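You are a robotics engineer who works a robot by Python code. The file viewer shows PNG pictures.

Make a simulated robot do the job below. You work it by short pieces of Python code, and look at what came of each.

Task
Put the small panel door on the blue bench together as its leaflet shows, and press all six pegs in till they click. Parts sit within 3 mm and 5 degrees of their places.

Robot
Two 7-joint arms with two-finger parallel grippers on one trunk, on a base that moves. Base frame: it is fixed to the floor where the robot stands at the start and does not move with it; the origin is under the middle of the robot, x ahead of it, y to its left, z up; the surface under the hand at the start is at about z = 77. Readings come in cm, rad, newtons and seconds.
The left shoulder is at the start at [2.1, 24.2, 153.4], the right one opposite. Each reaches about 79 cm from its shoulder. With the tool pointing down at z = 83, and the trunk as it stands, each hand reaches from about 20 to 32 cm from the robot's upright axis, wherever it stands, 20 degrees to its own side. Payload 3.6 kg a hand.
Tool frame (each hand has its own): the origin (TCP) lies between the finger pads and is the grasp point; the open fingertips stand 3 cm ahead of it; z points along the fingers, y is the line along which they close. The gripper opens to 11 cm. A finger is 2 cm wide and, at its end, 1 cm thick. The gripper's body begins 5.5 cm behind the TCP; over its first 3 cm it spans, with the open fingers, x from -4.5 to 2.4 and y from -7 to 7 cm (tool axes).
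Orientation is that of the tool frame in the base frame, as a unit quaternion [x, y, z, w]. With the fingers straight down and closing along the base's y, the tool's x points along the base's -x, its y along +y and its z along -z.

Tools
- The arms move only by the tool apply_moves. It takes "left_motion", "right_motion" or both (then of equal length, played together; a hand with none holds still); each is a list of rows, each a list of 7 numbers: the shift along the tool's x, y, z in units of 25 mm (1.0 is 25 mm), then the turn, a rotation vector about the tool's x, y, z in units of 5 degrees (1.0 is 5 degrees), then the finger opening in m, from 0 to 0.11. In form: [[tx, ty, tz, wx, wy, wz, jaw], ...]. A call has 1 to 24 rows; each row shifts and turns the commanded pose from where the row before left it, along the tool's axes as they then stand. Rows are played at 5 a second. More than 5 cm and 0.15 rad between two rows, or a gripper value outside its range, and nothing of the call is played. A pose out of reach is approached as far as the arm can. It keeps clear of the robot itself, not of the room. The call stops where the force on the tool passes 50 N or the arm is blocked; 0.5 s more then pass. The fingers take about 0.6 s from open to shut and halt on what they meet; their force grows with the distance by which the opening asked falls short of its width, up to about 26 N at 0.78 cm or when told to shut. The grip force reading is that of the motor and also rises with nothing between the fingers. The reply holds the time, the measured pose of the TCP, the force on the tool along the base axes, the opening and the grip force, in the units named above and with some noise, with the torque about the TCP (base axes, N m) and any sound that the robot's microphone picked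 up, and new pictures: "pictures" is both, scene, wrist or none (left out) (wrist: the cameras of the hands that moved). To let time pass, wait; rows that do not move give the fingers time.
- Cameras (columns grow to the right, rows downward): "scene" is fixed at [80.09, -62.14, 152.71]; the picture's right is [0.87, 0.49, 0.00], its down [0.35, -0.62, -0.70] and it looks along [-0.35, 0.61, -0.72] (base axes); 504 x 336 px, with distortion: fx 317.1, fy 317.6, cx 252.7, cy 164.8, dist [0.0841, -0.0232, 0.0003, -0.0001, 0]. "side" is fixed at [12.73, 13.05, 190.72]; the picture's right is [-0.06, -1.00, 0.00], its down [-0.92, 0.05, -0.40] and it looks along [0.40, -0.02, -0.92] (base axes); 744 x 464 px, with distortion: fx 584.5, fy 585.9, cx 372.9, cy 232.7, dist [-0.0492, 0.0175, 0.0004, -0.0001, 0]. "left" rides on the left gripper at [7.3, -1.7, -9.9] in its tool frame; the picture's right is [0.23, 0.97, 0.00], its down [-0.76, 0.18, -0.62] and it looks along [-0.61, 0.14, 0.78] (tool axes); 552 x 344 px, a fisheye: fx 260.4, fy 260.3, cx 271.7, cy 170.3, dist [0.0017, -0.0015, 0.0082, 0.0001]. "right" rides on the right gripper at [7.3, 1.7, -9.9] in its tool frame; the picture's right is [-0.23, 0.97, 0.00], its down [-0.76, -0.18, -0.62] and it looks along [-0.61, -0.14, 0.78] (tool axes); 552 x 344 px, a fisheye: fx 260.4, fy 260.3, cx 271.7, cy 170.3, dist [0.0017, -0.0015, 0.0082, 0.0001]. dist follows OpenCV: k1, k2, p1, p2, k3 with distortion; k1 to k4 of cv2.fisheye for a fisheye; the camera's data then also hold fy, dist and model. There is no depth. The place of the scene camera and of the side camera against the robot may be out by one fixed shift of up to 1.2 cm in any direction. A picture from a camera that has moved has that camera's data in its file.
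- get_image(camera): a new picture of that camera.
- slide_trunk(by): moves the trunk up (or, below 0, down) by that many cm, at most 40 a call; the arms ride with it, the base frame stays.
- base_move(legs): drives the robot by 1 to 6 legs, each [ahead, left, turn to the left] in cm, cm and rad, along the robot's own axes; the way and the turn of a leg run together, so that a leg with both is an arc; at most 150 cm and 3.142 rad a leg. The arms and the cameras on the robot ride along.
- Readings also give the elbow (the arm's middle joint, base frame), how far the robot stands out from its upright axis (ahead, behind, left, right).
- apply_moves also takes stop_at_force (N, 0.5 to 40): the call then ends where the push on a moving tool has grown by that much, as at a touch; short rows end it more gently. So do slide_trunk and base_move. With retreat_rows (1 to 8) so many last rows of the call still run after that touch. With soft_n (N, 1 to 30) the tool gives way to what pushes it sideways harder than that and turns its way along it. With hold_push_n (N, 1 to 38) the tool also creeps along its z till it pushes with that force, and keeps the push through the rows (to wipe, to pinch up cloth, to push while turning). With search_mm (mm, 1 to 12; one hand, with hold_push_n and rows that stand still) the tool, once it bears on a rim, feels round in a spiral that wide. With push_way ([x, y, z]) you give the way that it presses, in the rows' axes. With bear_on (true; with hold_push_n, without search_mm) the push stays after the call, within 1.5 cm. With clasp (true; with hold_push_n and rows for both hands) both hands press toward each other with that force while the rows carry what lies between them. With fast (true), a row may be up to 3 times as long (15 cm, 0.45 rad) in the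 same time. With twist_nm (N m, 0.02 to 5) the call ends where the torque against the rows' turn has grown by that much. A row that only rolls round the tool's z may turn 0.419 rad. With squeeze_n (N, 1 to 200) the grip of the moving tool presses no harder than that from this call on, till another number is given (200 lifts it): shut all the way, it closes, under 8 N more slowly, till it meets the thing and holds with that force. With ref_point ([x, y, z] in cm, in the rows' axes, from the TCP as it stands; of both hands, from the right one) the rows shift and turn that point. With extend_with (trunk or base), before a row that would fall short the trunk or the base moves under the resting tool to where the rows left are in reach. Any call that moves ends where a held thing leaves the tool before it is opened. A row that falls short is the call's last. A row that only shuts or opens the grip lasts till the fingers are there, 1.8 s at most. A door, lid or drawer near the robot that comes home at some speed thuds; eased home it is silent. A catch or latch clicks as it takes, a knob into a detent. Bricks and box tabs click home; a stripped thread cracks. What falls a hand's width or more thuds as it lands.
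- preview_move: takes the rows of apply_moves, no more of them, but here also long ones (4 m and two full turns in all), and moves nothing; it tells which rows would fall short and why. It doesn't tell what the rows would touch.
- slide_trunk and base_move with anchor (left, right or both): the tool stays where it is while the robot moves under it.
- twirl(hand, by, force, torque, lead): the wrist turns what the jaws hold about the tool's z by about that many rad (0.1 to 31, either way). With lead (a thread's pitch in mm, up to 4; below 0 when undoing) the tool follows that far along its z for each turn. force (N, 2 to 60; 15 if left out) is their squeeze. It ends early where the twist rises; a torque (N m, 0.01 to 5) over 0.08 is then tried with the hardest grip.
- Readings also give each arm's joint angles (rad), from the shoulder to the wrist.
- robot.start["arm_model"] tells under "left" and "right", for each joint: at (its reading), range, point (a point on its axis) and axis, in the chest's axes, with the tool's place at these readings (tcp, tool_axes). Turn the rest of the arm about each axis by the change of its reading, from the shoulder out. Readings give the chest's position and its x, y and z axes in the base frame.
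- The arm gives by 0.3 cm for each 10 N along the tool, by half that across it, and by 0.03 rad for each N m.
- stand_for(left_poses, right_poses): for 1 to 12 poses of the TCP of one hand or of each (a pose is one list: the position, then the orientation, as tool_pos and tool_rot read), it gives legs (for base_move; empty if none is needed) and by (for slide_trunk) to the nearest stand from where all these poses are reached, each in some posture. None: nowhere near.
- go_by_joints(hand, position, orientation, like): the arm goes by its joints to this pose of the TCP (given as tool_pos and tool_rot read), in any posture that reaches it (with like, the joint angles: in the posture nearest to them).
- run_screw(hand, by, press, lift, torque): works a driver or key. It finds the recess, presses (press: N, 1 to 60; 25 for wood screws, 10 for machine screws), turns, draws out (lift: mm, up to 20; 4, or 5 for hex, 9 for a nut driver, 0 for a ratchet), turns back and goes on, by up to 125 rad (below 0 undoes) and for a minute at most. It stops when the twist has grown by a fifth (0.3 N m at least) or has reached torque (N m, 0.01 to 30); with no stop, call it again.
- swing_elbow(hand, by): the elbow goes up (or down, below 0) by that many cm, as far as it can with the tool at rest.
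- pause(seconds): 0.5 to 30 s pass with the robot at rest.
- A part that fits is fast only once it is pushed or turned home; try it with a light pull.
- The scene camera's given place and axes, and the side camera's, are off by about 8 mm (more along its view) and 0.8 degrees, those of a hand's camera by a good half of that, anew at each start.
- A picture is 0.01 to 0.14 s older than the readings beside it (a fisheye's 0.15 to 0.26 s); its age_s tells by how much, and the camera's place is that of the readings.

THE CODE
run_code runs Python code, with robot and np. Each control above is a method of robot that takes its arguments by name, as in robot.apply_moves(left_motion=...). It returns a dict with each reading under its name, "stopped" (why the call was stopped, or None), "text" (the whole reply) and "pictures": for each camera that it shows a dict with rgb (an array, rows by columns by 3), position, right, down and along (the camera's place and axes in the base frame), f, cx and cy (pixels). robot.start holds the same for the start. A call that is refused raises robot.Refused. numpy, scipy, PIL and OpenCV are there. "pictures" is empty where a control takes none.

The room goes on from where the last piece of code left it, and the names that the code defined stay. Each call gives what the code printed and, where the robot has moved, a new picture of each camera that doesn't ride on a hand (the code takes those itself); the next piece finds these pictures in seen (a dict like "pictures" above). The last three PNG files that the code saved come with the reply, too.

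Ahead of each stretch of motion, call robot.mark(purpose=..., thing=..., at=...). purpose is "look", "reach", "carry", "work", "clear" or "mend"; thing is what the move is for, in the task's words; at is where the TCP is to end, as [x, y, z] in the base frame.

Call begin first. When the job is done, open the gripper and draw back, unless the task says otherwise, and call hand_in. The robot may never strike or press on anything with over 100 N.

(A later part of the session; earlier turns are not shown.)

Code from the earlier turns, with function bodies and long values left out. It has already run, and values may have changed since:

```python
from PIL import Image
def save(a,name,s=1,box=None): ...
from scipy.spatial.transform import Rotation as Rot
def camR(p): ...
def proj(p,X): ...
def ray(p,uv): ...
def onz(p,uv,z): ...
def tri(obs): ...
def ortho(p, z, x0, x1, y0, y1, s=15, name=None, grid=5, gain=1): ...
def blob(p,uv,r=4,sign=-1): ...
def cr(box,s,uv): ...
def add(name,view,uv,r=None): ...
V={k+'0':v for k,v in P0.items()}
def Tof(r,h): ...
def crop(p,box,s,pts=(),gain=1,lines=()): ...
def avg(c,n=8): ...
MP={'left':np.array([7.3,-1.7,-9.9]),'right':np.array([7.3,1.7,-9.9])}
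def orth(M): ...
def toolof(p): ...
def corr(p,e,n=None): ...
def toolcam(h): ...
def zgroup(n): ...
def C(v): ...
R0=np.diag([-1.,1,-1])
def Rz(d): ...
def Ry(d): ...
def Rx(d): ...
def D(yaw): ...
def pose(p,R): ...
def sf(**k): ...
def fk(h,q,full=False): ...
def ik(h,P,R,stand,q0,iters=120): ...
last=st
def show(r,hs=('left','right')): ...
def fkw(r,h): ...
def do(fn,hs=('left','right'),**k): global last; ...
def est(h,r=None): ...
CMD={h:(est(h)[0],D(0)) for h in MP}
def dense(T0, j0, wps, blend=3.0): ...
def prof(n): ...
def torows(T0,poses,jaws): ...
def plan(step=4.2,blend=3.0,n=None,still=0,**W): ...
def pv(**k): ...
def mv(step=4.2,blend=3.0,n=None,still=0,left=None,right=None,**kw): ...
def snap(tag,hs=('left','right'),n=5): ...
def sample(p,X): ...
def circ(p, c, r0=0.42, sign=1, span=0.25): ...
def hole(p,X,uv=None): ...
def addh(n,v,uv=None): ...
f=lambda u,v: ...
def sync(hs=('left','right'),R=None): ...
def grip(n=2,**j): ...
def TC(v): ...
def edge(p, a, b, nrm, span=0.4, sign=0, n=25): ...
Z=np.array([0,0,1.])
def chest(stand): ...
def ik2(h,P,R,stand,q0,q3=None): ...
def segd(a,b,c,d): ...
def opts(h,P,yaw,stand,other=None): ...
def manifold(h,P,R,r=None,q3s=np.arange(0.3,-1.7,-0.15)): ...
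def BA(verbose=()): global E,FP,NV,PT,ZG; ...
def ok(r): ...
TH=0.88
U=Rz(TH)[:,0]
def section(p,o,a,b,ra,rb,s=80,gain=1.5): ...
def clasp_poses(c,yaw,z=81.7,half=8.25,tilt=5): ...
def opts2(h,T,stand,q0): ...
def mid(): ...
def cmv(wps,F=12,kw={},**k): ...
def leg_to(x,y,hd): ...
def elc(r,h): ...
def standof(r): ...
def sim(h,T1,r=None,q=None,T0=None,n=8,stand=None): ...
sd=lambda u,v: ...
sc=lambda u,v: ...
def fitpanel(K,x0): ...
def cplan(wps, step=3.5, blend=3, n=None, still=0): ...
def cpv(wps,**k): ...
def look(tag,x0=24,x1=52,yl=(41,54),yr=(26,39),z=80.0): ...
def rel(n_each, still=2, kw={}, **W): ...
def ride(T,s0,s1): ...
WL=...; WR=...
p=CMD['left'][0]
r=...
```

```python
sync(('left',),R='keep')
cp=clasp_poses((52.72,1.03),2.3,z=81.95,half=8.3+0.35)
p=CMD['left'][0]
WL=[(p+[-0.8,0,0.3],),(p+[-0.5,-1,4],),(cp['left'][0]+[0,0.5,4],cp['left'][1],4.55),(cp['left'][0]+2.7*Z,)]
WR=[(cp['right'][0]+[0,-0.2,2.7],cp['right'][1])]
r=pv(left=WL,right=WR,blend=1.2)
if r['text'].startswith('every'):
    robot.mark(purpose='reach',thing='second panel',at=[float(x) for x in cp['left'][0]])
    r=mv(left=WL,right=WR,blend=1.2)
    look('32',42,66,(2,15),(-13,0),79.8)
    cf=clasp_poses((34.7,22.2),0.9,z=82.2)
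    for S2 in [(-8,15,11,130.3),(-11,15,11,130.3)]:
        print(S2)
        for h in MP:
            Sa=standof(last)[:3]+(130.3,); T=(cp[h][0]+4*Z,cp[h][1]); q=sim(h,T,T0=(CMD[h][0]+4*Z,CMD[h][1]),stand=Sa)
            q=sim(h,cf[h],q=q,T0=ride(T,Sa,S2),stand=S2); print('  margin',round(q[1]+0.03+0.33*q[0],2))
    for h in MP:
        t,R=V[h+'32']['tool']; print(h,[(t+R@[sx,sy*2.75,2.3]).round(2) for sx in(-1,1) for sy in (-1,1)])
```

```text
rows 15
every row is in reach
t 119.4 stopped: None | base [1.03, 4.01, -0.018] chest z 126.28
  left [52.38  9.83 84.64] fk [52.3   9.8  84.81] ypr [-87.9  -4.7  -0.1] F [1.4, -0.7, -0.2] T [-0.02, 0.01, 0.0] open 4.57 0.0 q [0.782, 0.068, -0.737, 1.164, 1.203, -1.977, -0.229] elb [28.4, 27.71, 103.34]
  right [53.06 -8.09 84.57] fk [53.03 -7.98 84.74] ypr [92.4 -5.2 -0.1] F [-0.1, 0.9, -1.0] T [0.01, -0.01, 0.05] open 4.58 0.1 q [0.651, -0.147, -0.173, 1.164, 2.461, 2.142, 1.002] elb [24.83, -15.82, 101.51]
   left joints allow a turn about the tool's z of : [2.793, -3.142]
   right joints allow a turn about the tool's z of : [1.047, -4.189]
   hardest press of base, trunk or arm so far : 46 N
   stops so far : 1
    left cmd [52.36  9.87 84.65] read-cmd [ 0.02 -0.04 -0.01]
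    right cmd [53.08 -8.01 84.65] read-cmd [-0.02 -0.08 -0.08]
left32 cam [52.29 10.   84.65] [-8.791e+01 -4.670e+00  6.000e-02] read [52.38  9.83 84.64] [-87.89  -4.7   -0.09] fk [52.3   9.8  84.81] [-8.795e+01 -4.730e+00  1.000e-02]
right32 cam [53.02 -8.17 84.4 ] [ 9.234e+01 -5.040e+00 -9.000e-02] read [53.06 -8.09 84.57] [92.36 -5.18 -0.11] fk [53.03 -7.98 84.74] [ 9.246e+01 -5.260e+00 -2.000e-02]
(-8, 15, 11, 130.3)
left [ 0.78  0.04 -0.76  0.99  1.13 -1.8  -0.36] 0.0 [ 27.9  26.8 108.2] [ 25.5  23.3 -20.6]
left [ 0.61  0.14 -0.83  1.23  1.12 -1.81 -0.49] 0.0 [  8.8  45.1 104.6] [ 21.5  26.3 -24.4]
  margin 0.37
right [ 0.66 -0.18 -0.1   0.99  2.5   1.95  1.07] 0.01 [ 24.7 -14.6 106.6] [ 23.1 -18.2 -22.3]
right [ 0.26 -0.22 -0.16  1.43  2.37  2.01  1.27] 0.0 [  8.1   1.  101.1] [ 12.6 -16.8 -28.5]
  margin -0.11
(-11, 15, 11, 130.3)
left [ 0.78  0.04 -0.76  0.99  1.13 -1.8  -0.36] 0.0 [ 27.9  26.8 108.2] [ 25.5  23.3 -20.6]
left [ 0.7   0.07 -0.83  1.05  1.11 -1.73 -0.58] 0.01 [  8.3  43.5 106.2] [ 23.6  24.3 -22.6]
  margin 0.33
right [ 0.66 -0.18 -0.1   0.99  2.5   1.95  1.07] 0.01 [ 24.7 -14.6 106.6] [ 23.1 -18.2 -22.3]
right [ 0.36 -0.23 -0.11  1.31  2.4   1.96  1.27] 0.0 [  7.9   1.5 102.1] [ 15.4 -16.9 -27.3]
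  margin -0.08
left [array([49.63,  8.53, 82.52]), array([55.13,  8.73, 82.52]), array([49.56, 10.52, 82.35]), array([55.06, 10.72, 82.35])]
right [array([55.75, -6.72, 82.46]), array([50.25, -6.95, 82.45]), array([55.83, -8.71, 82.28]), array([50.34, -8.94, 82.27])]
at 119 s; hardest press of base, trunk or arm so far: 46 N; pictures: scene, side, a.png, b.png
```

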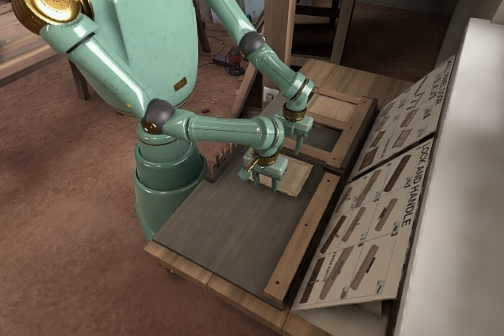

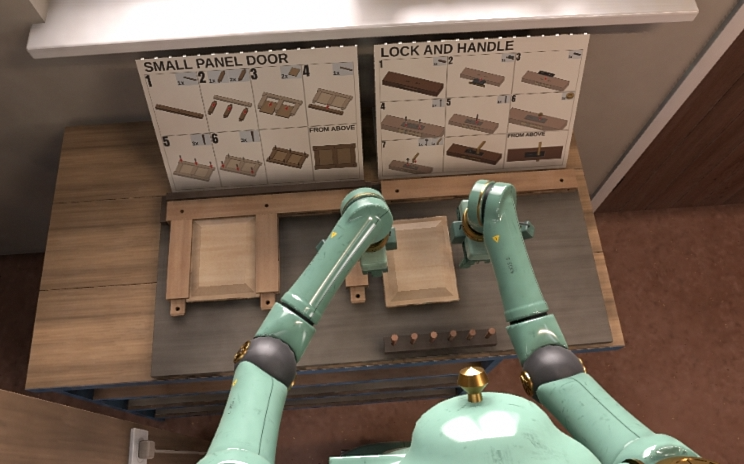

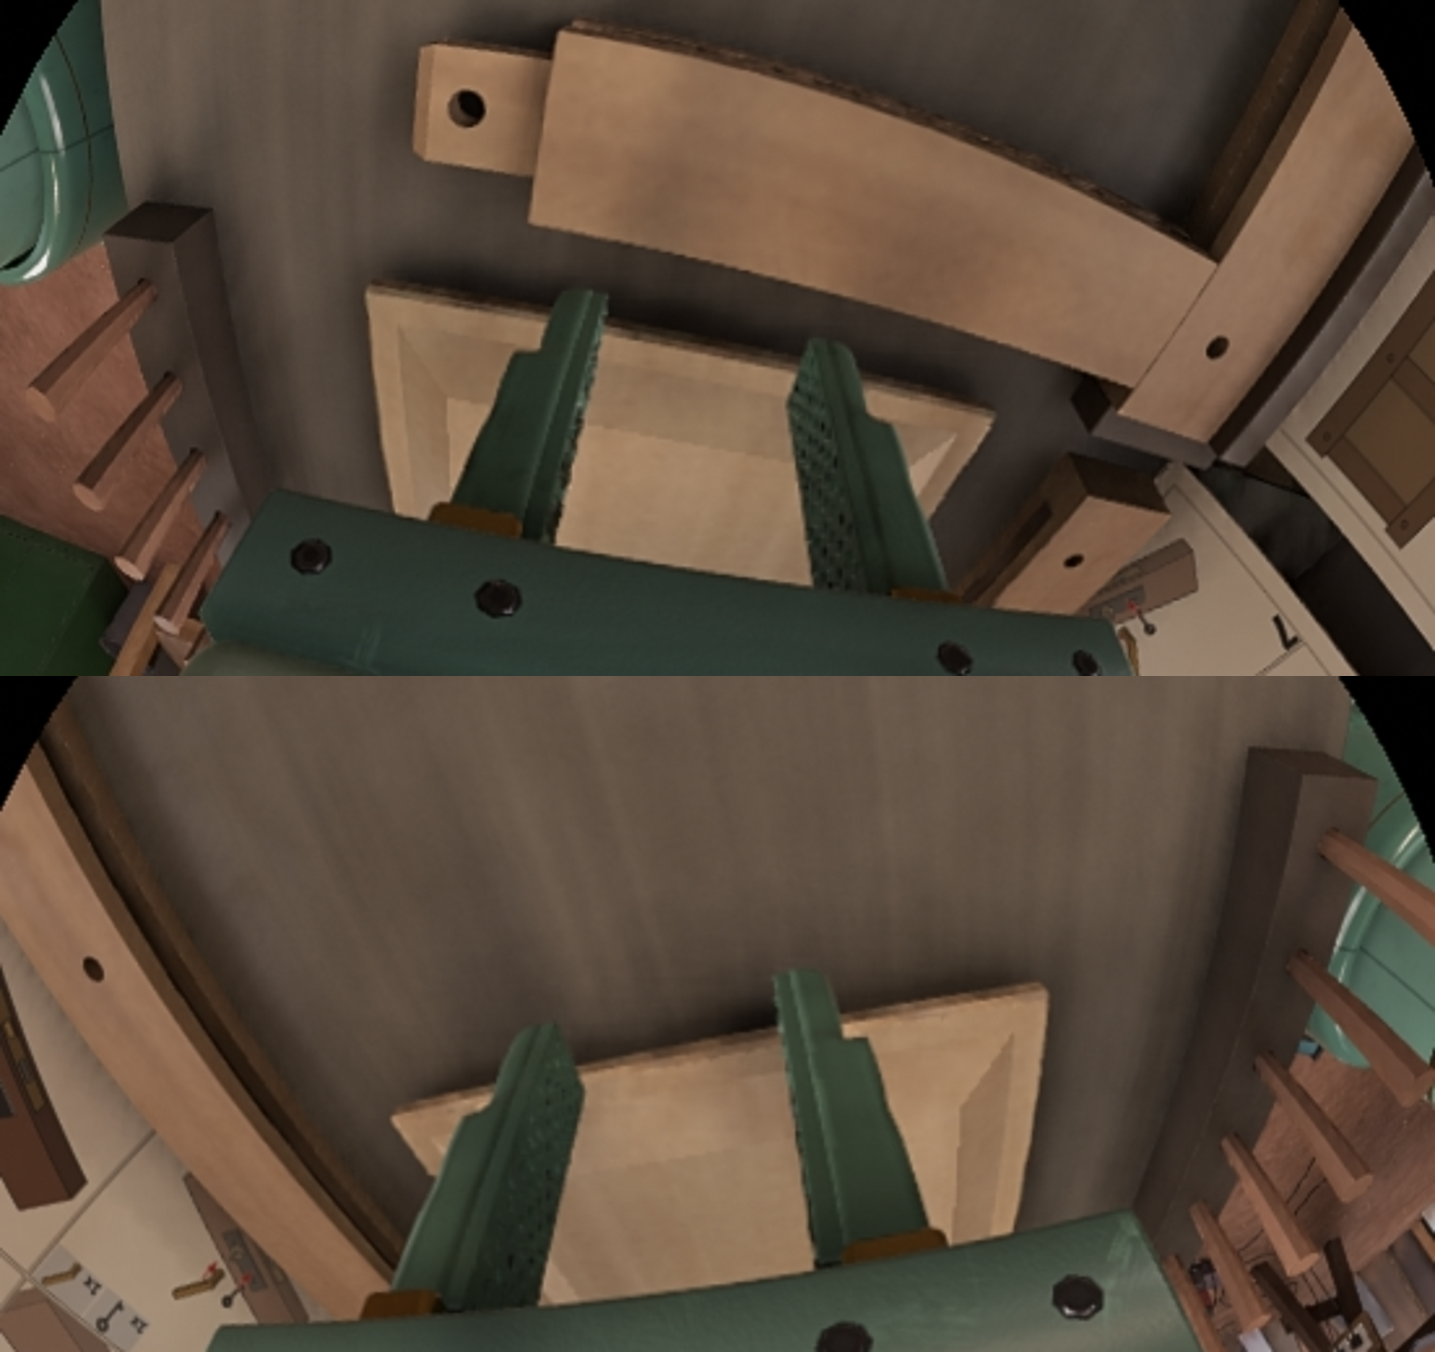

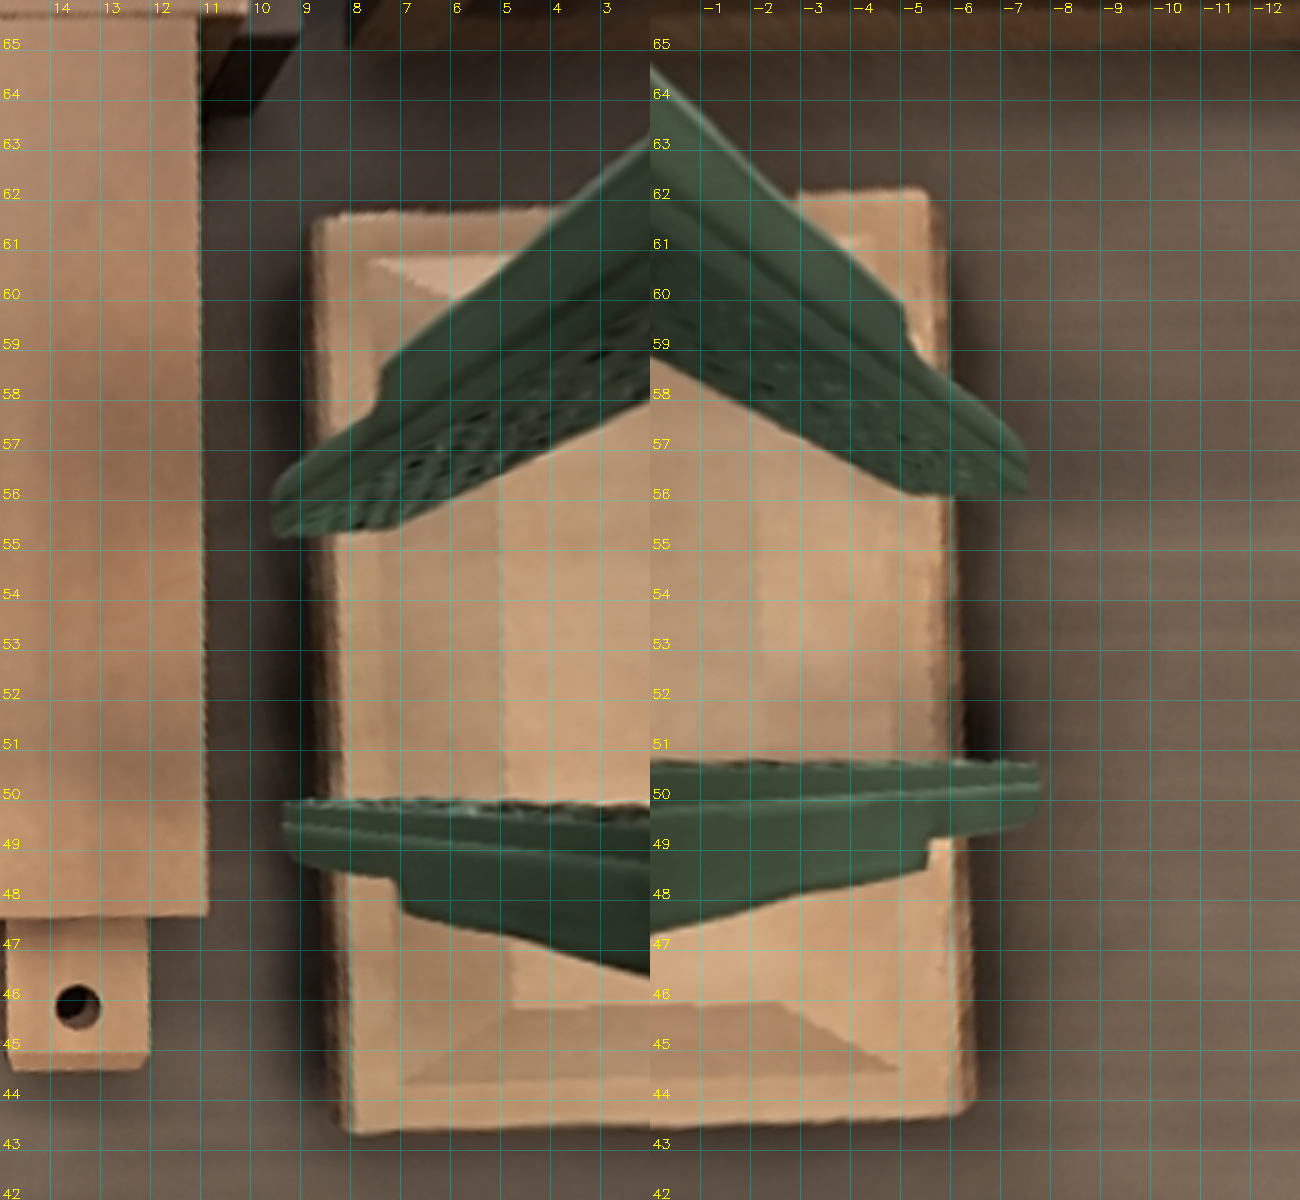

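```python
cp=clasp_poses((52.72,1.2),1.8,z=82.0,half=8.3+0.35)
r=mv(left=[(cp['left'][0]+1.2*Z,cp['left'][1]),cp['left']],right=[(cp['right'][0]+1.2*Z,cp['right'][1]),cp['right']],n=6,blend=0.6,still=2,stop_at_force=4)
Sa=standof(last)
for q3 in (last['right_joint angles'][2],-0.3,-0.42):
  for S2 in [(-10,15,12),(-13,15,12),(-10,15,17)]:
    print(q3,S2)
    for h in MP:
        q=np.array(last[h+'_joint angles'])
        if h=='right': q,e,(sh,el,wr),ec=ik2(h,*CMD[h],Sa,q,q3); print('   swung',q.round(2),el.round(1))
        T=(CMD[h][0]+4*Z,CMD[h][1]); q=ik2(h,*T,Sa,q)[0]
        T=ride(T,Sa,S2); S=S2+(Sa[3]-3.5,)
        q=sim(h,(cf[h][0]+3.5*Z,cf[h][1]),q=q,T0=T,stand=S2+(Sa[3],)); q=ik2(h,*cf[h],S,q)[0]; m=round(q[1]+0.03+0.33*q[0],2); q2=ik2(h,cf[h][0]+5*U,cf[h][1],S,q)[0]; print('      margin',m,'q4 at end',q2[3].round(2))
```

```text
t 121.4 stopped: None | base [1.03, 4.01, -0.018] chest z 126.28
  left [52.3   9.86 81.91] fk [52.43 10.07 81.99] ypr [-88.4  -4.9  -0.1] F [0.2, -0.6, 0.2] T [-0.02, 0.0, 0.0] open 4.57 0.0 q [0.777, 0.058, -0.757, 1.068, 1.138, -1.85, -0.328] elb [28.26, 27.34, 103.43]
  right [53.04 -7.81 81.95] fk [53.01 -7.72 82.16] ypr [92.  -5.2 -0.1] F [0.2, -1.1, 0.2] T [0.0, 0.03, -0.03] open 4.58 0.0 q [0.644, -0.182, -0.119, 1.077, 2.475, 2.009, 1.049] elb [24.72, -14.52, 101.64]
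   left_mean force : [0.06, 0.13, -0.15]
   right_mean force : [-0.01, 0.07, -0.06]
   left joints allow a turn about the tool's z of : [2.618, -3.316]
   right joints allow a turn about the tool's z of : [0.873, -4.189]
   hardest press of base, trunk or arm so far : 46 N
   stops so far : 1
    left cmd [52.44 10.05 82.  ] read-cmd [-0.14 -0.19 -0.09]
    right cmd [53.   -7.65 82.  ] read-cmd [ 0.04 -0.16 -0.05]
-0.119 (-10, 15, 12)
left [ 0.7   0.12 -0.77  1.37  1.3  -2.12 -0.3 ] 0.0 [  8.9  45.4 101.9] [ 23.7  25.8 -22.5]
      margin 0.39 q4 at end 1.13
   swung [ 0.65 -0.18 -0.12  1.05  2.48  1.99  1.06] [ 24.6 -14.6 101.9]
right [ 0.37 -0.1  -0.28  1.63  2.28  2.42  1.15] 0.0 [10.3 -1.3 97.2] [ 15.8 -20.1 -27.8]
      margin 0.06 q4 at end 1.45
-0.119 (-13, 15, 12)
left [ 0.78  0.06 -0.76  1.2   1.26 -2.03 -0.4 ] 0.0 [  8.1  44.1 103.5] [ 25.5  24.1 -20.6]
      margin 0.36 q4 at end 0.9
   swung [ 0.65 -0.18 -0.12  1.05  2.48  1.99  1.06] [ 24.6 -14.6 101.9]
right [ 0.45 -0.12 -0.22  1.5   2.31  2.35  1.15] 0.01 [ 9.5 -0.3 98.4] [ 18.1 -19.7 -26.5]
      margin 0.07 q4 at end 1.31
-0.119 (-10, 15, 17)
left [ 0.75  0.02 -0.81  1.25  1.26 -2.07 -0.37] 0.01 [  8.2  44.2 102.8] [ 24.8  22.6 -21.4]
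      margin 0.3 q4 at end 0.97
   swung [ 0.65 -0.18 -0.12  1.05  2.48  1.99  1.06] [ 24.6 -14.6 101.9]
right [ 0.32 -0.04 -0.23  1.72  2.28  2.47  1.16] 0.0 [10.9 -2.  96.5] [ 14.4 -22.3 -28.7]
      margin 0.11 q4 at end 1.56
-0.3 (-10, 15, 12)
left [ 0.7   0.12 -0.77  1.37  1.3  -2.12 -0.3 ] 0.0 [  8.9  45.4 101.9] [ 23.7  25.8 -22.5]
      margin 0.39 q4 at end 1.13
   swung [ 0.67 -0.08 -0.3   1.05  2.68  1.98  1.18] [ 25.2 -17.1 101.9]
right [ 0.42  0.04 -0.43  1.63  2.5   2.37  1.35] 0.0 [12.5 -4.8 97.6] [ 17.2 -24.1 -27.4]
      margin 0.22 q4 at end 1.45
-0.3 (-13, 15, 12)
left [ 0.78  0.06 -0.76  1.2   1.26 -2.03 -0.4 ] 0.0 [  8.1  44.1 103.5] [ 25.5  24.1 -20.6]
      margin 0.36 q4 at end 0.9
   swung [ 0.67 -0.08 -0.3   1.05  2.68  1.98  1.18] [ 25.2 -17.1 101.9]
right [ 0.5   0.01 -0.38  1.5   2.53  2.31  1.34] 0.01 [11.4 -3.7 98.6] [ 19.2 -23.4 -26.1]
      margin 0.22 q4 at end 1.31
-0.3 (-10, 15, 17)
left [ 0.75  0.02 -0.81  1.25  1.26 -2.07 -0.37] 0.01 [  8.2  44.2 102.8] [ 24.8  22.6 -21.4]
      margin 0.3 q4 at end 0.97
   swung [ 0.67 -0.08 -0.3   1.05  2.68  1.98  1.18] [ 25.2 -17.1 101.9]
right [ 0.36  0.11 -0.37  1.72  2.51  2.4   1.37] 0.0 [13.2 -5.6 97. ] [ 15.6 -26.5 -28.1]
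      margin 0.27 q4 at end 1.56
-0.42 (-10, 15, 12)
left [ 0.7   0.12 -0.77  1.37  1.3  -2.12 -0.3 ] 0.0 [  8.9  45.4 101.9] [ 23.7  25.8 -22.5]
      margin 0.39 q4 at end 1.13
   swung [ 0.7  -0.02 -0.42  1.05  2.81  1.95  1.26] [ 25.7 -18.8 102.1]
right [ 0.46  0.12 -0.52  1.63  2.65  2.32  1.49] 0.0 [14.  -6.8 98.1] [ 18.2 -26.3 -26.7]
      margin 0.31 q4 at end 1.45
-0.42 (-13, 15, 12)
left [ 0.78  0.06 -0.76  1.2   1.26 -2.03 -0.4 ] 0.0 [  8.1  44.1 103.5] [ 25.5  24.1 -20.6]
      margin 0.36 q4 at end 0.9
   swung [ 0.7  -0.02 -0.42  1.05  2.81  1.95  1.26] [ 25.7 -18.8 102.1]
right [ 0.53  0.09 -0.48  1.5   2.68  2.27  1.46] 0.01 [12.7 -5.7 99.1] [ 20.  -25.6 -25.5]
      margin 0.31 q4 at end 1.31
-0.42 (-10, 15, 17)
left [ 0.75  0.02 -0.81  1.25  1.26 -2.07 -0.37] 0.01 [  8.2  44.2 102.8] [ 24.8  22.6 -21.4]
      margin 0.3 q4 at end 0.97
   swung [ 0.7  -0.02 -0.42  1.05  2.81  1.95  1.26] [ 25.7 -18.8 102.1]
right [ 0.4   0.19 -0.46  1.72  2.66  2.35  1.51] 0.0 [14.8 -7.6 97.6] [ 16.4 -28.8 -27.4]
      margin 0.37 q4 at end 1.56
at 121 s; hardest press of base, trunk or arm so far: 46 N; pictures: scene, side
```

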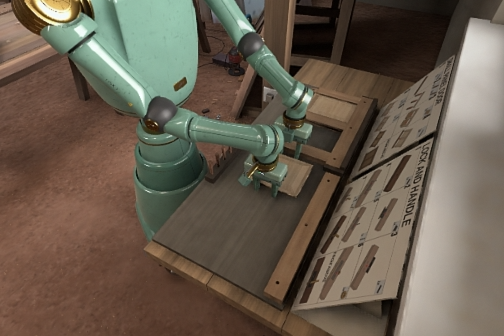

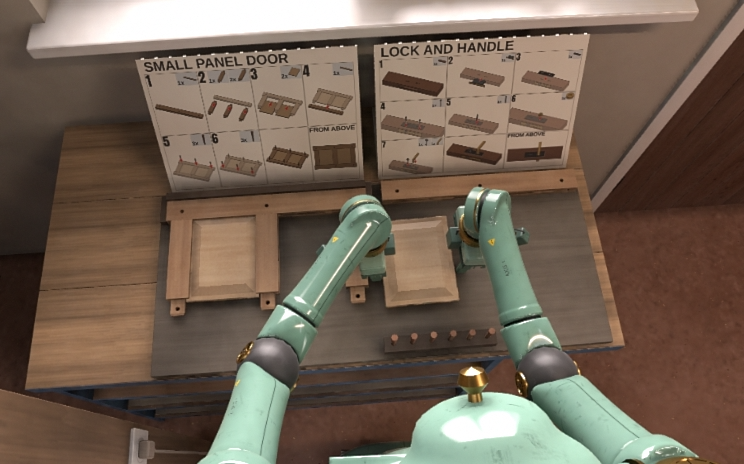

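```python
r=do('swing_elbow',hs=('right',),hand='right',by=0.8); print(elc(r,'right'))
r=cmv([(mid(),0)],n=1,still=4,F=11); snap('33'); ZCL=mid()[2]
WC=[(mid()+4*Z,0)]
if ok(r) and cpv(WC):
    robot.mark(purpose='carry',thing='second panel',at=[34.6,30.7,82])
    r=cmv(WC,n=5,still=1,F=11); snap('34')
    Image.fromarray(np.vstack([np.hstack([crop(V[h+t],(80,60,470,260),1.9) for t in('33','34')]) for h in MP])).save('a.png')
```

```text
t 122.2 stopped: None | base [1.03, 4.01, -0.018] chest z 126.3
  right [52.95 -7.85 82.04] fk [52.94 -7.72 82.09] ypr [91.9 -5.3 -0. ] F [-0.4, 0.0, 0.0] T [-0.03, -0.01, -0.02] open 4.58 0.2 q [0.637, -0.264, 0.026, 1.079, 2.335, 1.998, 0.965] elb [24.24, -12.65, 102.04]
   hardest press of base, trunk or arm so far : 46 N
   stops so far : 1
[ 22.22967352 -16.1808566  -22.37172534]
t 123.4 stopped: None | base [1.03, 4.01, -0.018] chest z 126.3
  left [52.66  9.58 81.96] fk [52.47  9.59 82.02] ypr [-88.1  -4.    0. ] F [0.6, 11.6, 2.8] T [0.25, 0.02, 0.08] open 4.57 0.0 q [0.787, 0.04, -0.764, 1.045, 1.127, -1.852, -0.319] elb [28.46, 26.8, 103.59]
  right [53.03 -7.31 81.82] fk [52.92 -7.32 82.05] ypr [91.9 -4.5  0. ] F [-2.0, -10.4, 1.1] T [-0.21, -0.05, 0.09] open 4.58 0.5 q [0.641, -0.274, 0.019, 1.066, 2.318, 1.99, 0.984] elb [23.96, -12.3, 101.96]
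   left_mean force : [-0.46, 8.14, 2.26]
   right_mean force : [-0.39, -7.43, -0.24]
   left joints allow a turn about the tool's z of : [2.618, -3.316]
   right joints allow a turn about the tool's z of : [0.0, -4.189]
   hardest press of base, trunk or arm so far : 46 N
   stops so far : 1
mid [52.76  1.16 81.95] wanted [52.72  1.2  82.  ] span 16.9 yaw 1.41 dz 0.09
left33 cam [52.54  9.66 82.  ] [-88.3   -3.92   0.  ] read [52.66  9.58 81.96] [-8.814e+01 -3.970e+00  2.000e-02] fk [52.47  9.59 82.02] [-8.82e+01 -3.91e+00 -6.00e-02]
right33 cam [52.97 -7.23 81.83] [ 9.175e+01 -4.440e+00  8.000e-02] read [53.03 -7.31 81.82] [ 9.186e+01 -4.460e+00  1.000e-02] fk [52.92 -7.32 82.05] [ 9.179e+01 -4.350e+00  6.000e-02]
2 every row is in reach
left [ 0.8   0.06 -0.72  1.16  1.22 -2.01 -0.22] 0.01 [ 28.6  27.6 104. ] [ 25.9  24.1 -20.2]
   body margin 0.35
right [ 0.65 -0.25 -0.03  1.17  2.27  2.18  0.9 ] 0.01 [ 24.4 -12.7 102.3] [ 22.6 -16.3 -22.2]
   body margin -0.01
at 123 s; hardest press of base, trunk or arm so far: 46 N; pictures: scene, side
```

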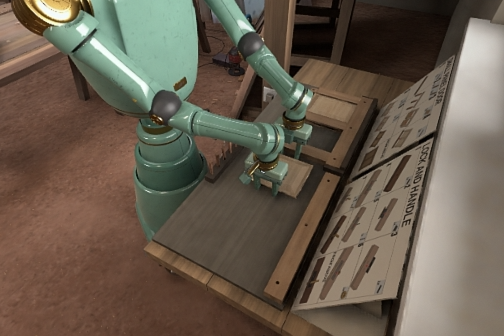

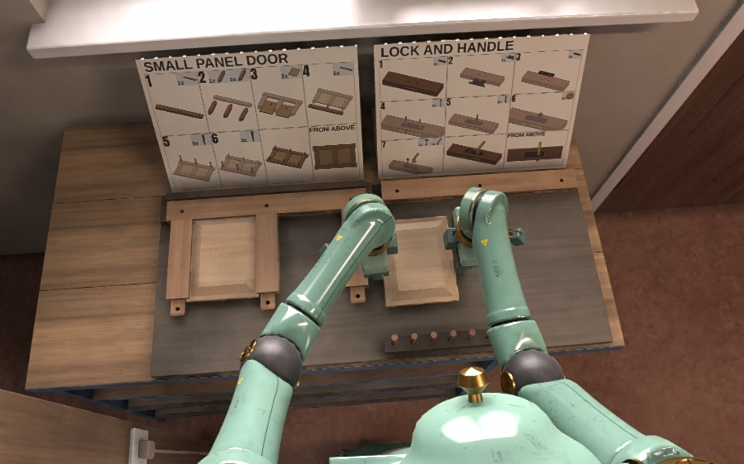

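```python
robot.mark(purpose='mend',thing='second panel',at=[53,-7.3,81.9])
r=do('swing_elbow',hand='right',by=-1); print(elc(r,'right')); sync()
Sa=standof(last)
for S2 in [(-10,15,17),(-9,14,21)]:
    print(S2)
    for h in MP:
        q=np.array(last[h+'_joint angles'])
        T=(CMD[h][0]+4*Z,CMD[h][1]); q=ik2(h,*T,Sa,q)[0]
        T=ride(T,Sa,S2); S=S2+(Sa[3]-3.5,)
        q=sim(h,(cf[h][0]+3.5*Z,cf[h][1]),q=q,T0=T,stand=S2+(Sa[3],)); q=ik2(h,*cf[h],S,q)[0]; m=round(q[1]+0.03+0.33*q[0],2); q2=ik2(h,cf[h][0]+5*U,cf[h][1],S,q)[0]; print('      margin',m,'q4 at end',q2[3].round(2))
WC=[(mid()+4*Z,0)]; print(cpv(WC))
```

```text
t 123.9 stopped: None | base [1.03, 4.01, -0.018] chest z 126.3
  left [52.65  9.58 81.96] fk [52.49  9.61 82.03] ypr [-88.1  -4.    0. ] F [0.6, 10.9, 2.1] T [0.21, -0.01, 0.06] open 4.57 0.1 q [0.787, 0.04, -0.763, 1.045, 1.127, -1.852, -0.319] elb [28.46, 26.8, 103.59]
  right [53.04 -7.32 81.82] fk [52.96 -7.3  82.09] ypr [91.9 -4.5  0. ] F [-0.1, -10.1, -1.0] T [-0.26, 0.0, 0.06] open 4.58 0.2 q [0.642, -0.274, 0.021, 1.066, 2.32, 1.99, 0.983] elb [23.96, -12.3, 101.96]
   hardest press of base, trunk or arm so far : 46 N
   stops so far : 1
[ 21.97479184 -15.84326084 -22.48242223]
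(-10, 15, 17)
left [ 0.75  0.01 -0.81  1.25  1.26 -2.07 -0.38] 0.01 [  8.2  44.1 102.8] [ 24.7  22.5 -21.4]
      margin 0.3 q4 at end 0.97
right [ 0.3  -0.19 -0.08  1.72  2.09  2.46  0.98] 0.0 [ 8.9  2.  96.9] [ 13.6 -18.  -28.4]
      margin -0.06 q4 at end 1.56
(-9, 14, 21)
left [ 0.76 -0.03 -0.84  1.22  1.25 -2.06 -0.42] 0.01 [  7.7  43.1 103.1] [ 24.9  21.2 -21.1]
      margin 0.26 q4 at end 0.92
right [ 0.24 -0.17 -0.07  1.8   2.07  2.5   0.99] 0.0 [ 9.5  1.  96.2] [ 12.  -18.7 -29.1]
      margin -0.05 q4 at end 1.66
2 every row is in reach
left [ 0.8   0.05 -0.73  1.15  1.22 -2.02 -0.21] 0.01 [ 28.7  27.4 104.1] [ 26.   23.8 -20.1]
   body margin 0.35
right [ 0.65 -0.25 -0.04  1.17  2.26  2.18  0.91] 0.01 [ 24.5 -12.7 102.3] [ 22.6 -16.3 -22.1]
   body margin -0.01
False
at 124 s; hardest press of base, trunk or arm so far: 46 N; pictures: scene, side
```

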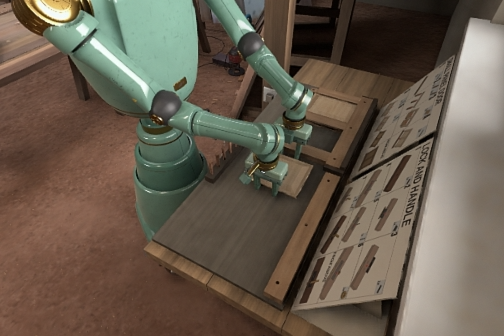

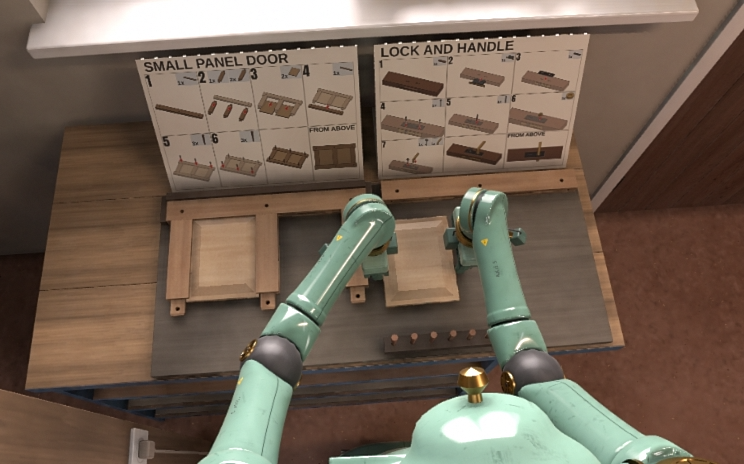

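```python
r=rel([2],still=0,right=[(0,-0.6,0.2)],left=[(0,0.2,0.08)])
P,R=CMD['right']; q0=np.array(last['right_joint angles']); q1=ik2('right',P,R,standof(last),q0,-0.33)[0]
pc,Rc=chest(standof(last)); print(q1.round(2),[(pc+Rc@fk('right',q0+a*(q1-q0))[0]-P).round(2) for a in(0,.25,.5,.75,1)])
try:
    r=do('go_by_joints',hs=('right',),hand='right',position=[float(x) for x in P],orientation=[float(x) for x in Rot.from_matrix(R).as_quat()],like=[float(x) for x in q1]); print(elc(r,'right')); sync()
except robot.Refused as e: print('refused',e)
```

```text
t 124.6 stopped: None | base [1.03, 4.01, -0.018] chest z 126.3
  right [52.96 -7.56 82.15] fk [52.9  -7.56 82.18] ypr [91.7 -4.9 -0.1] F [-0.1, -2.5, -0.2] T [-0.06, 0.0, -0.09] open 4.58 0.3 q [0.637, -0.269, 0.023, 1.08, 2.323, 2.002, 0.97] elb [24.11, -12.53, 101.96]
  left [52.54  9.46 81.95] fk [52.46  9.5  82.02] ypr [-88.1  -4.5   0. ] F [1.0, 2.5, -0.3] T [0.06, -0.01, 0.06] open 4.57 0.3 q [0.785, 0.042, -0.763, 1.049, 1.131, -1.847, -0.323] elb [28.39, 26.91, 103.37]
   left joints allow a turn about the tool's z of : [2.618, -3.316]
   right joints allow a turn about the tool's z of : [0.0, -4.189]
   hardest press of base, trunk or arm so far : 46 N
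   stops so far : 1
[ 0.68 -0.07 -0.33  1.06  2.7   1.98  1.2 ] [array([-0.17,  0.1 ,  0.24]), array([0.29, 0.18, 0.51]), array([0.47, 0.21, 0.56]), array([0.36, 0.17, 0.39]), array([-0., -0.,  0.])]
t 125.7 stopped: None | base [1.03, 4.01, -0.018] chest z 126.33
  right [52.97 -7.6  82.12] fk [53.1  -7.63 82.15] ypr [91.7 -4.9 -0.1] F [1.6, -3.4, 0.9] T [-0.12, -0.02, 0.04] open 4.55 0.0 q [0.667, -0.087, -0.297, 1.07, 2.658, 1.991, 1.173] elb [25.19, -16.9, 101.81]
   hardest press of base, trunk or arm so far : 46 N
   stops so far : 1
[ 23.20704903 -20.40143479 -22.55695976]
at 126 s; hardest press of base, trunk or arm so far: 46 N; pictures: scene, side
```

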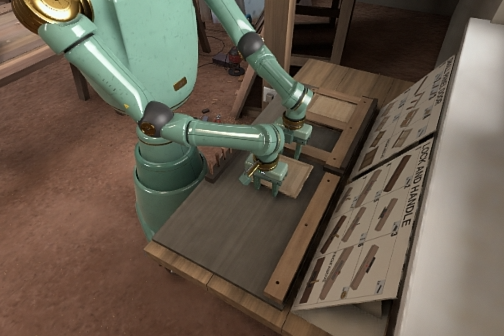

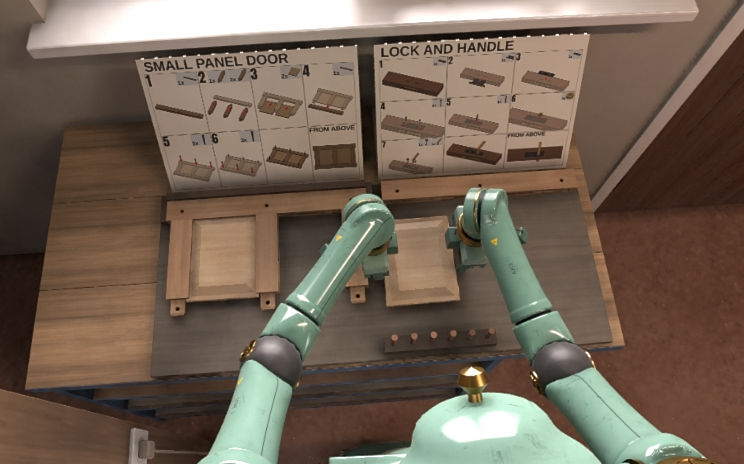

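```python
robot.mark(purpose='reach',thing='second panel',at=[53,-7.3,82])
r=cmv([(mid()-0.05*Z,0,-0.15)],n=1,still=2,F=11); snap('33'); ZCL=mid()[2]
WC=[(mid()+4*Z,0)]
if ok(r) and cpv(WC):
    robot.mark(purpose='carry',thing='second panel',at=[34.6,30.7,82])
    r=cmv(WC,n=5,still=1,F=11); snap('34')
    Image.fromarray(np.vstack([np.hstack([crop(V[h+t],(80,60,470,260),1.9) for t in('33','34')]) for h in MP])).save('a.png')
```

```text
t 126.5 stopped: None | base [1.03, 4.01, -0.018] chest z 126.36
  left [52.55  9.43 81.98] fk [52.53  9.46 82.06] ypr [-88.1  -4.    0. ] F [-0.3, 9.0, 0.9] T [0.25, -0.04, 0.04] open 4.57 0.3 q [0.789, 0.037, -0.764, 1.038, 1.126, -1.847, -0.323] elb [28.32, 26.51, 103.6]
  right [52.95 -7.53 81.99] fk [53.03 -7.59 82.14] ypr [91.7 -4.5  0. ] F [0.6, -11.7, 3.2] T [-0.24, 0.03, 0.02] open 4.57 0.2 q [0.668, -0.091, -0.297, 1.065, 2.651, 1.988, 1.175] elb [25.38, -17.08, 101.62]
   left_mean force : [0.19, 9.11, 0.44]
   right_mean force : [-0.21, -9.13, 3.35]
   left joints allow a turn about the tool's z of : [2.618, -3.316]
   right joints allow a turn about the tool's z of : [1.396, -4.189]
   hardest press of base, trunk or arm so far : 46 N
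   stops so far : 1
mid [52.75  0.96 82.01] wanted [52.79  0.97 82.01] span 17.06 yaw 1.52 dz -0.07
left33 cam [52.5   9.56 81.86] [-8.82e+01 -3.99e+00  8.00e-02] read [52.55  9.43 81.98] [-8.814e+01 -3.970e+00  2.000e-02] fk [52.53  9.46 82.06] [-8.82e+01 -4.02e+00 -7.00e-02]
right33 cam [52.96 -7.59 82.01] [91.86 -4.35 -0.11] read [52.95 -7.53 81.99] [ 9.17e+01 -4.46e+00  1.00e-02] fk [53.03 -7.59 82.14] [ 9.179e+01 -4.540e+00 -3.000e-02]
2 every row is in reach
left [ 0.8   0.05 -0.73  1.15  1.22 -2.01 -0.22] 0.01 [ 28.6  27.4 104.1] [ 25.9  23.8 -20.1]
   body margin 0.35
right [ 0.69 -0.05 -0.35  1.18  2.63  2.16  1.13] 0.01 [ 25.6 -18.1 102.2] [ 23.9 -21.7 -22.2]
   body margin 0.21
t 128.0 stopped: None | base [1.03, 4.01, -0.018] chest z 126.17
  left [52.57  9.4  85.88] fk [52.56  9.32 85.8 ] ypr [-88.4  -3.8  -0.1] F [-0.4, 11.8, -1.6] T [0.3, 0.03, -0.06] open 4.57 0.4 q [0.799, 0.052, -0.731, 1.166, 1.218, -2.028, -0.199] elb [28.53, 27.32, 104.0]
  right [53.1  -7.6  85.75] fk [53.01 -7.6  85.69] ypr [91.7 -4.1  0. ] F [0.5, -11.5, -2.6] T [-0.3, -0.02, 0.0] open 4.57 0.3 q [0.684, -0.056, -0.349, 1.189, 2.606, 2.171, 1.127] elb [25.61, -17.78, 101.93]
   left joints allow a turn about the tool's z of : [2.793, -3.142]
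   right joints allow a turn about the tool's z of : [1.571, -4.189]
   hardest press of base, trunk or arm so far : 46 N
   stops so far : 1
mid [52.78  0.92 85.78] wanted [52.75  0.96 86.01] span 17.05 yaw 1.78 dz 0.16
left34 cam [52.41  9.61 85.89] [-8.823e+01 -3.810e+00 -7.000e-02] read [52.57  9.4  85.88] [-88.37  -3.81  -0.14] fk [52.56  9.32 85.8 ] [-8.821e+01 -3.950e+00 -4.000e-02]
right34 cam [53.03 -7.6  85.65] [ 9.17e+01 -4.24e+00 -3.00e-02] read [53.1  -7.6  85.75] [ 9.17e+01 -4.13e+00  2.00e-02] fk [53.01 -7.6  85.69] [ 9.178e+01 -4.240e+00 -2.000e-02]
at 128 s; hardest press of base, trunk or arm so far: 46 N; pictures: scene, side, a.png
```

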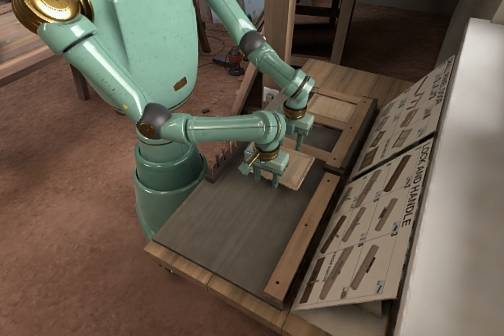

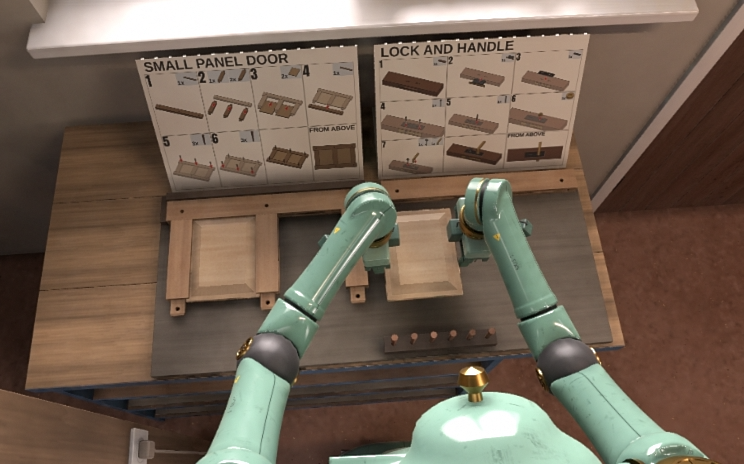

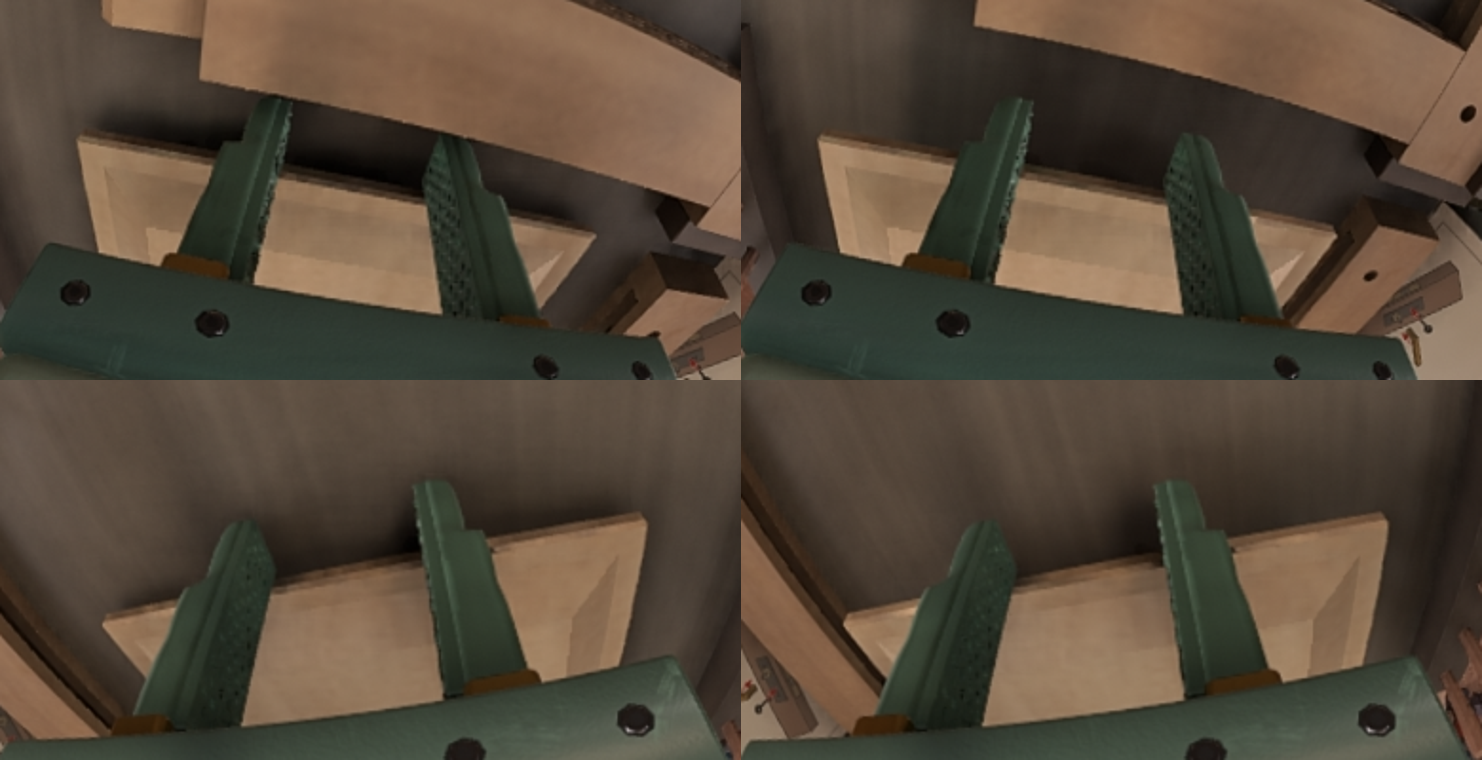

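```python
def arc(leg,n=30):
    s0=standof(last); out=[]
    for a in np.linspace(1e-4,1,n):
        th=leg[2]*a; M=np.array([[np.sin(th),np.cos(th)-1],[1-np.cos(th),np.sin(th)]])/th if abs(th)>1e-9 else np.eye(2)
        d=Rz(s0[2])[:2,:2]@M@(np.array(leg[:2])*a); out.append((s0[0]+d[0],s0[1]+d[1],s0[2]+np.degrees(th),s0[3]))
    return out
PEG=np.array([PT['G%d'%i] for i in range(1,7)])
pts=[mid()+Rz(1.75)@[-9.3,y,0] for y in np.linspace(-7.4,7.4,10)]+[mid()+Rz(1.75)@[x,-9.7 if abs(x)<5 else -7.4,0] for x in np.linspace(-9.3,9,12)]
L=leg_to(-10.5,15,14); A=arc(L)
cl=min(np.linalg.norm(ride((p,np.eye(3)),standof(last),s)[0][:2]-PEG[:,:2],axis=1).min() for p in pts for s in A)-0.65; print(L,cl,A[-1])
if cl>2:
    r=do('base_move',legs=[L]); sync()
    yw=np.mean([Rot.from_matrix(CMD[h][1]@R0).as_euler('ZYX',degrees=True)[0] for h in MP]); print(mid(),yw)
    WC=[([34.7,22.25,85.3],TH-yw)]; print(cpv(WC))
```

```text
[-10.244474534656828, 12.256915135860996, 0.26234609527920616] 1.6592285986937974 (np.float64(-10.499999999999995), np.float64(14.999999999999998), np.float64(14.000000000000002), 126.17)
at 128 s; hardest press of base, trunk or arm so far: 46 N; pictures: none, as the robot has not moved
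```

```python
L=leg_to(-9.5,15,16); A=arc(L)
cl=min(np.linalg.norm(ride((p,np.eye(3)),standof(last),s)[0][:2]-PEG[:,:2],axis=1).min() for p in pts for s in A)-0.65; print(L,cl,A[-1])
if cl>2:
    r=do('base_move',legs=[L]); sync()
    yw=np.mean([Rot.from_matrix(CMD[h][1]@R0).as_euler('ZYX',degrees=True)[0] for h in MP]); print(mid(),yw)
    WC=[([34.7,22.25,85.3],TH-yw),([34.6,22.25,ZCL+0.6],TH-yw)]; print(cpv(WC,blend=1.5))
    o,_=cplan(WC)
    for h in MP:
        q=sim(h,o[h][2],T0=CMD[h]); sim(h,(o[h][2][0]+5*U-0.5*Z,o[h][2][1]),q=q,T0=o[h][2])
    snap('35'); Image.fromarray(np.vstack([np.hstack([crop(V[h+t],(80,60,470,260),1.9) for t in('34','35')]) for h in MP])).save('a.png')
```

```text
[-9.04203807007543, 12.31324047446466, 0.29725268031909274] 2.759939567994638 (np.float64(-9.499999999999998), np.float64(14.999999999999995), np.float64(16.0), 126.17)
t 133.7 stopped: None | base [-9.63, 14.84, 0.281] chest z 126.25
  left [37.79 35.22 85.96] fk [37.83 35.41 85.88] ypr [-71.1  -4.   -0.1] F [-3.6, 9.2, -1.5] T [0.24, 0.05, -0.03] open 4.57 0.1 q [0.798, 0.054, -0.731, 1.168, 1.22, -2.028, -0.201] elb [9.98, 45.23, 103.95]
  right [43.31 19.15 85.9 ] fk [43.23 19.35 85.82] ypr [108.7  -4.4   0. ] F [2.8, -9.4, -1.3] T [-0.25, -0.13, -0.03] open 4.57 0.1 q [0.684, -0.056, -0.349, 1.19, 2.606, 2.175, 1.127] elb [20.45, 1.28, 101.64]
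   hardest press of base, trunk or arm so far : 46 N
   stops so far : 1
[40.57025142 27.27658954 85.87280557] 18.83538055701208
6 every row is in reach
left [ 0.72  0.04 -0.84  1.21  1.19 -1.97 -0.43] 0.01 [  8.1  44.  102.1] [ 24.1  23.1 -22.2]
   body margin 0.3
right [ 0.32  0.02 -0.32  1.63  2.48  2.27  1.37] 0.0 [11.4 -4.  96.4] [ 14.4 -23.9 -28.7]
   body margin 0.16
True
left [ 0.72  0.04 -0.84  1.21  1.19 -1.97 -0.43] 0.01 [  8.1  44.  102.1] [ 24.1  23.1 -22.2]
left [ 0.88 -0.09 -0.84  0.83  1.12 -1.77 -0.64] 0.0 [ 12.4  41.2 105.9] [ 27.1  19.2 -18.1]
right [ 0.32  0.02 -0.32  1.63  2.48  2.27  1.37] 0.0 [11.4 -4.  96.4] [ 14.4 -23.9 -28.7]
right [ 0.45 -0.01 -0.25  1.42  2.54  2.16  1.35] 0.01 [14.9 -2.1 98. ] [ 18.1 -23.  -26.8]
left35 cam [37.9  35.28 85.86] [-71.05  -4.    -0.15] read [37.79 35.22 85.96] [-71.1   -4.01  -0.09] fk [37.83 35.41 85.88] [-7.119e+01 -4.040e+00 -6.000e-02]
right35 cam [43.46 19.13 85.7 ] [ 1.0883e+02 -4.3400e+00  8.0000e-02] read [43.31 19.15 85.9 ] [ 1.0874e+02 -4.3600e+00  2.0000e-02] fk [43.23 19.35 85.82] [ 1.0881e+02 -4.3000e+00  1.0000e-01]
at 134 s; hardest press of base, trunk or arm so far: 46 N; pictures: scene, side, a.png
```

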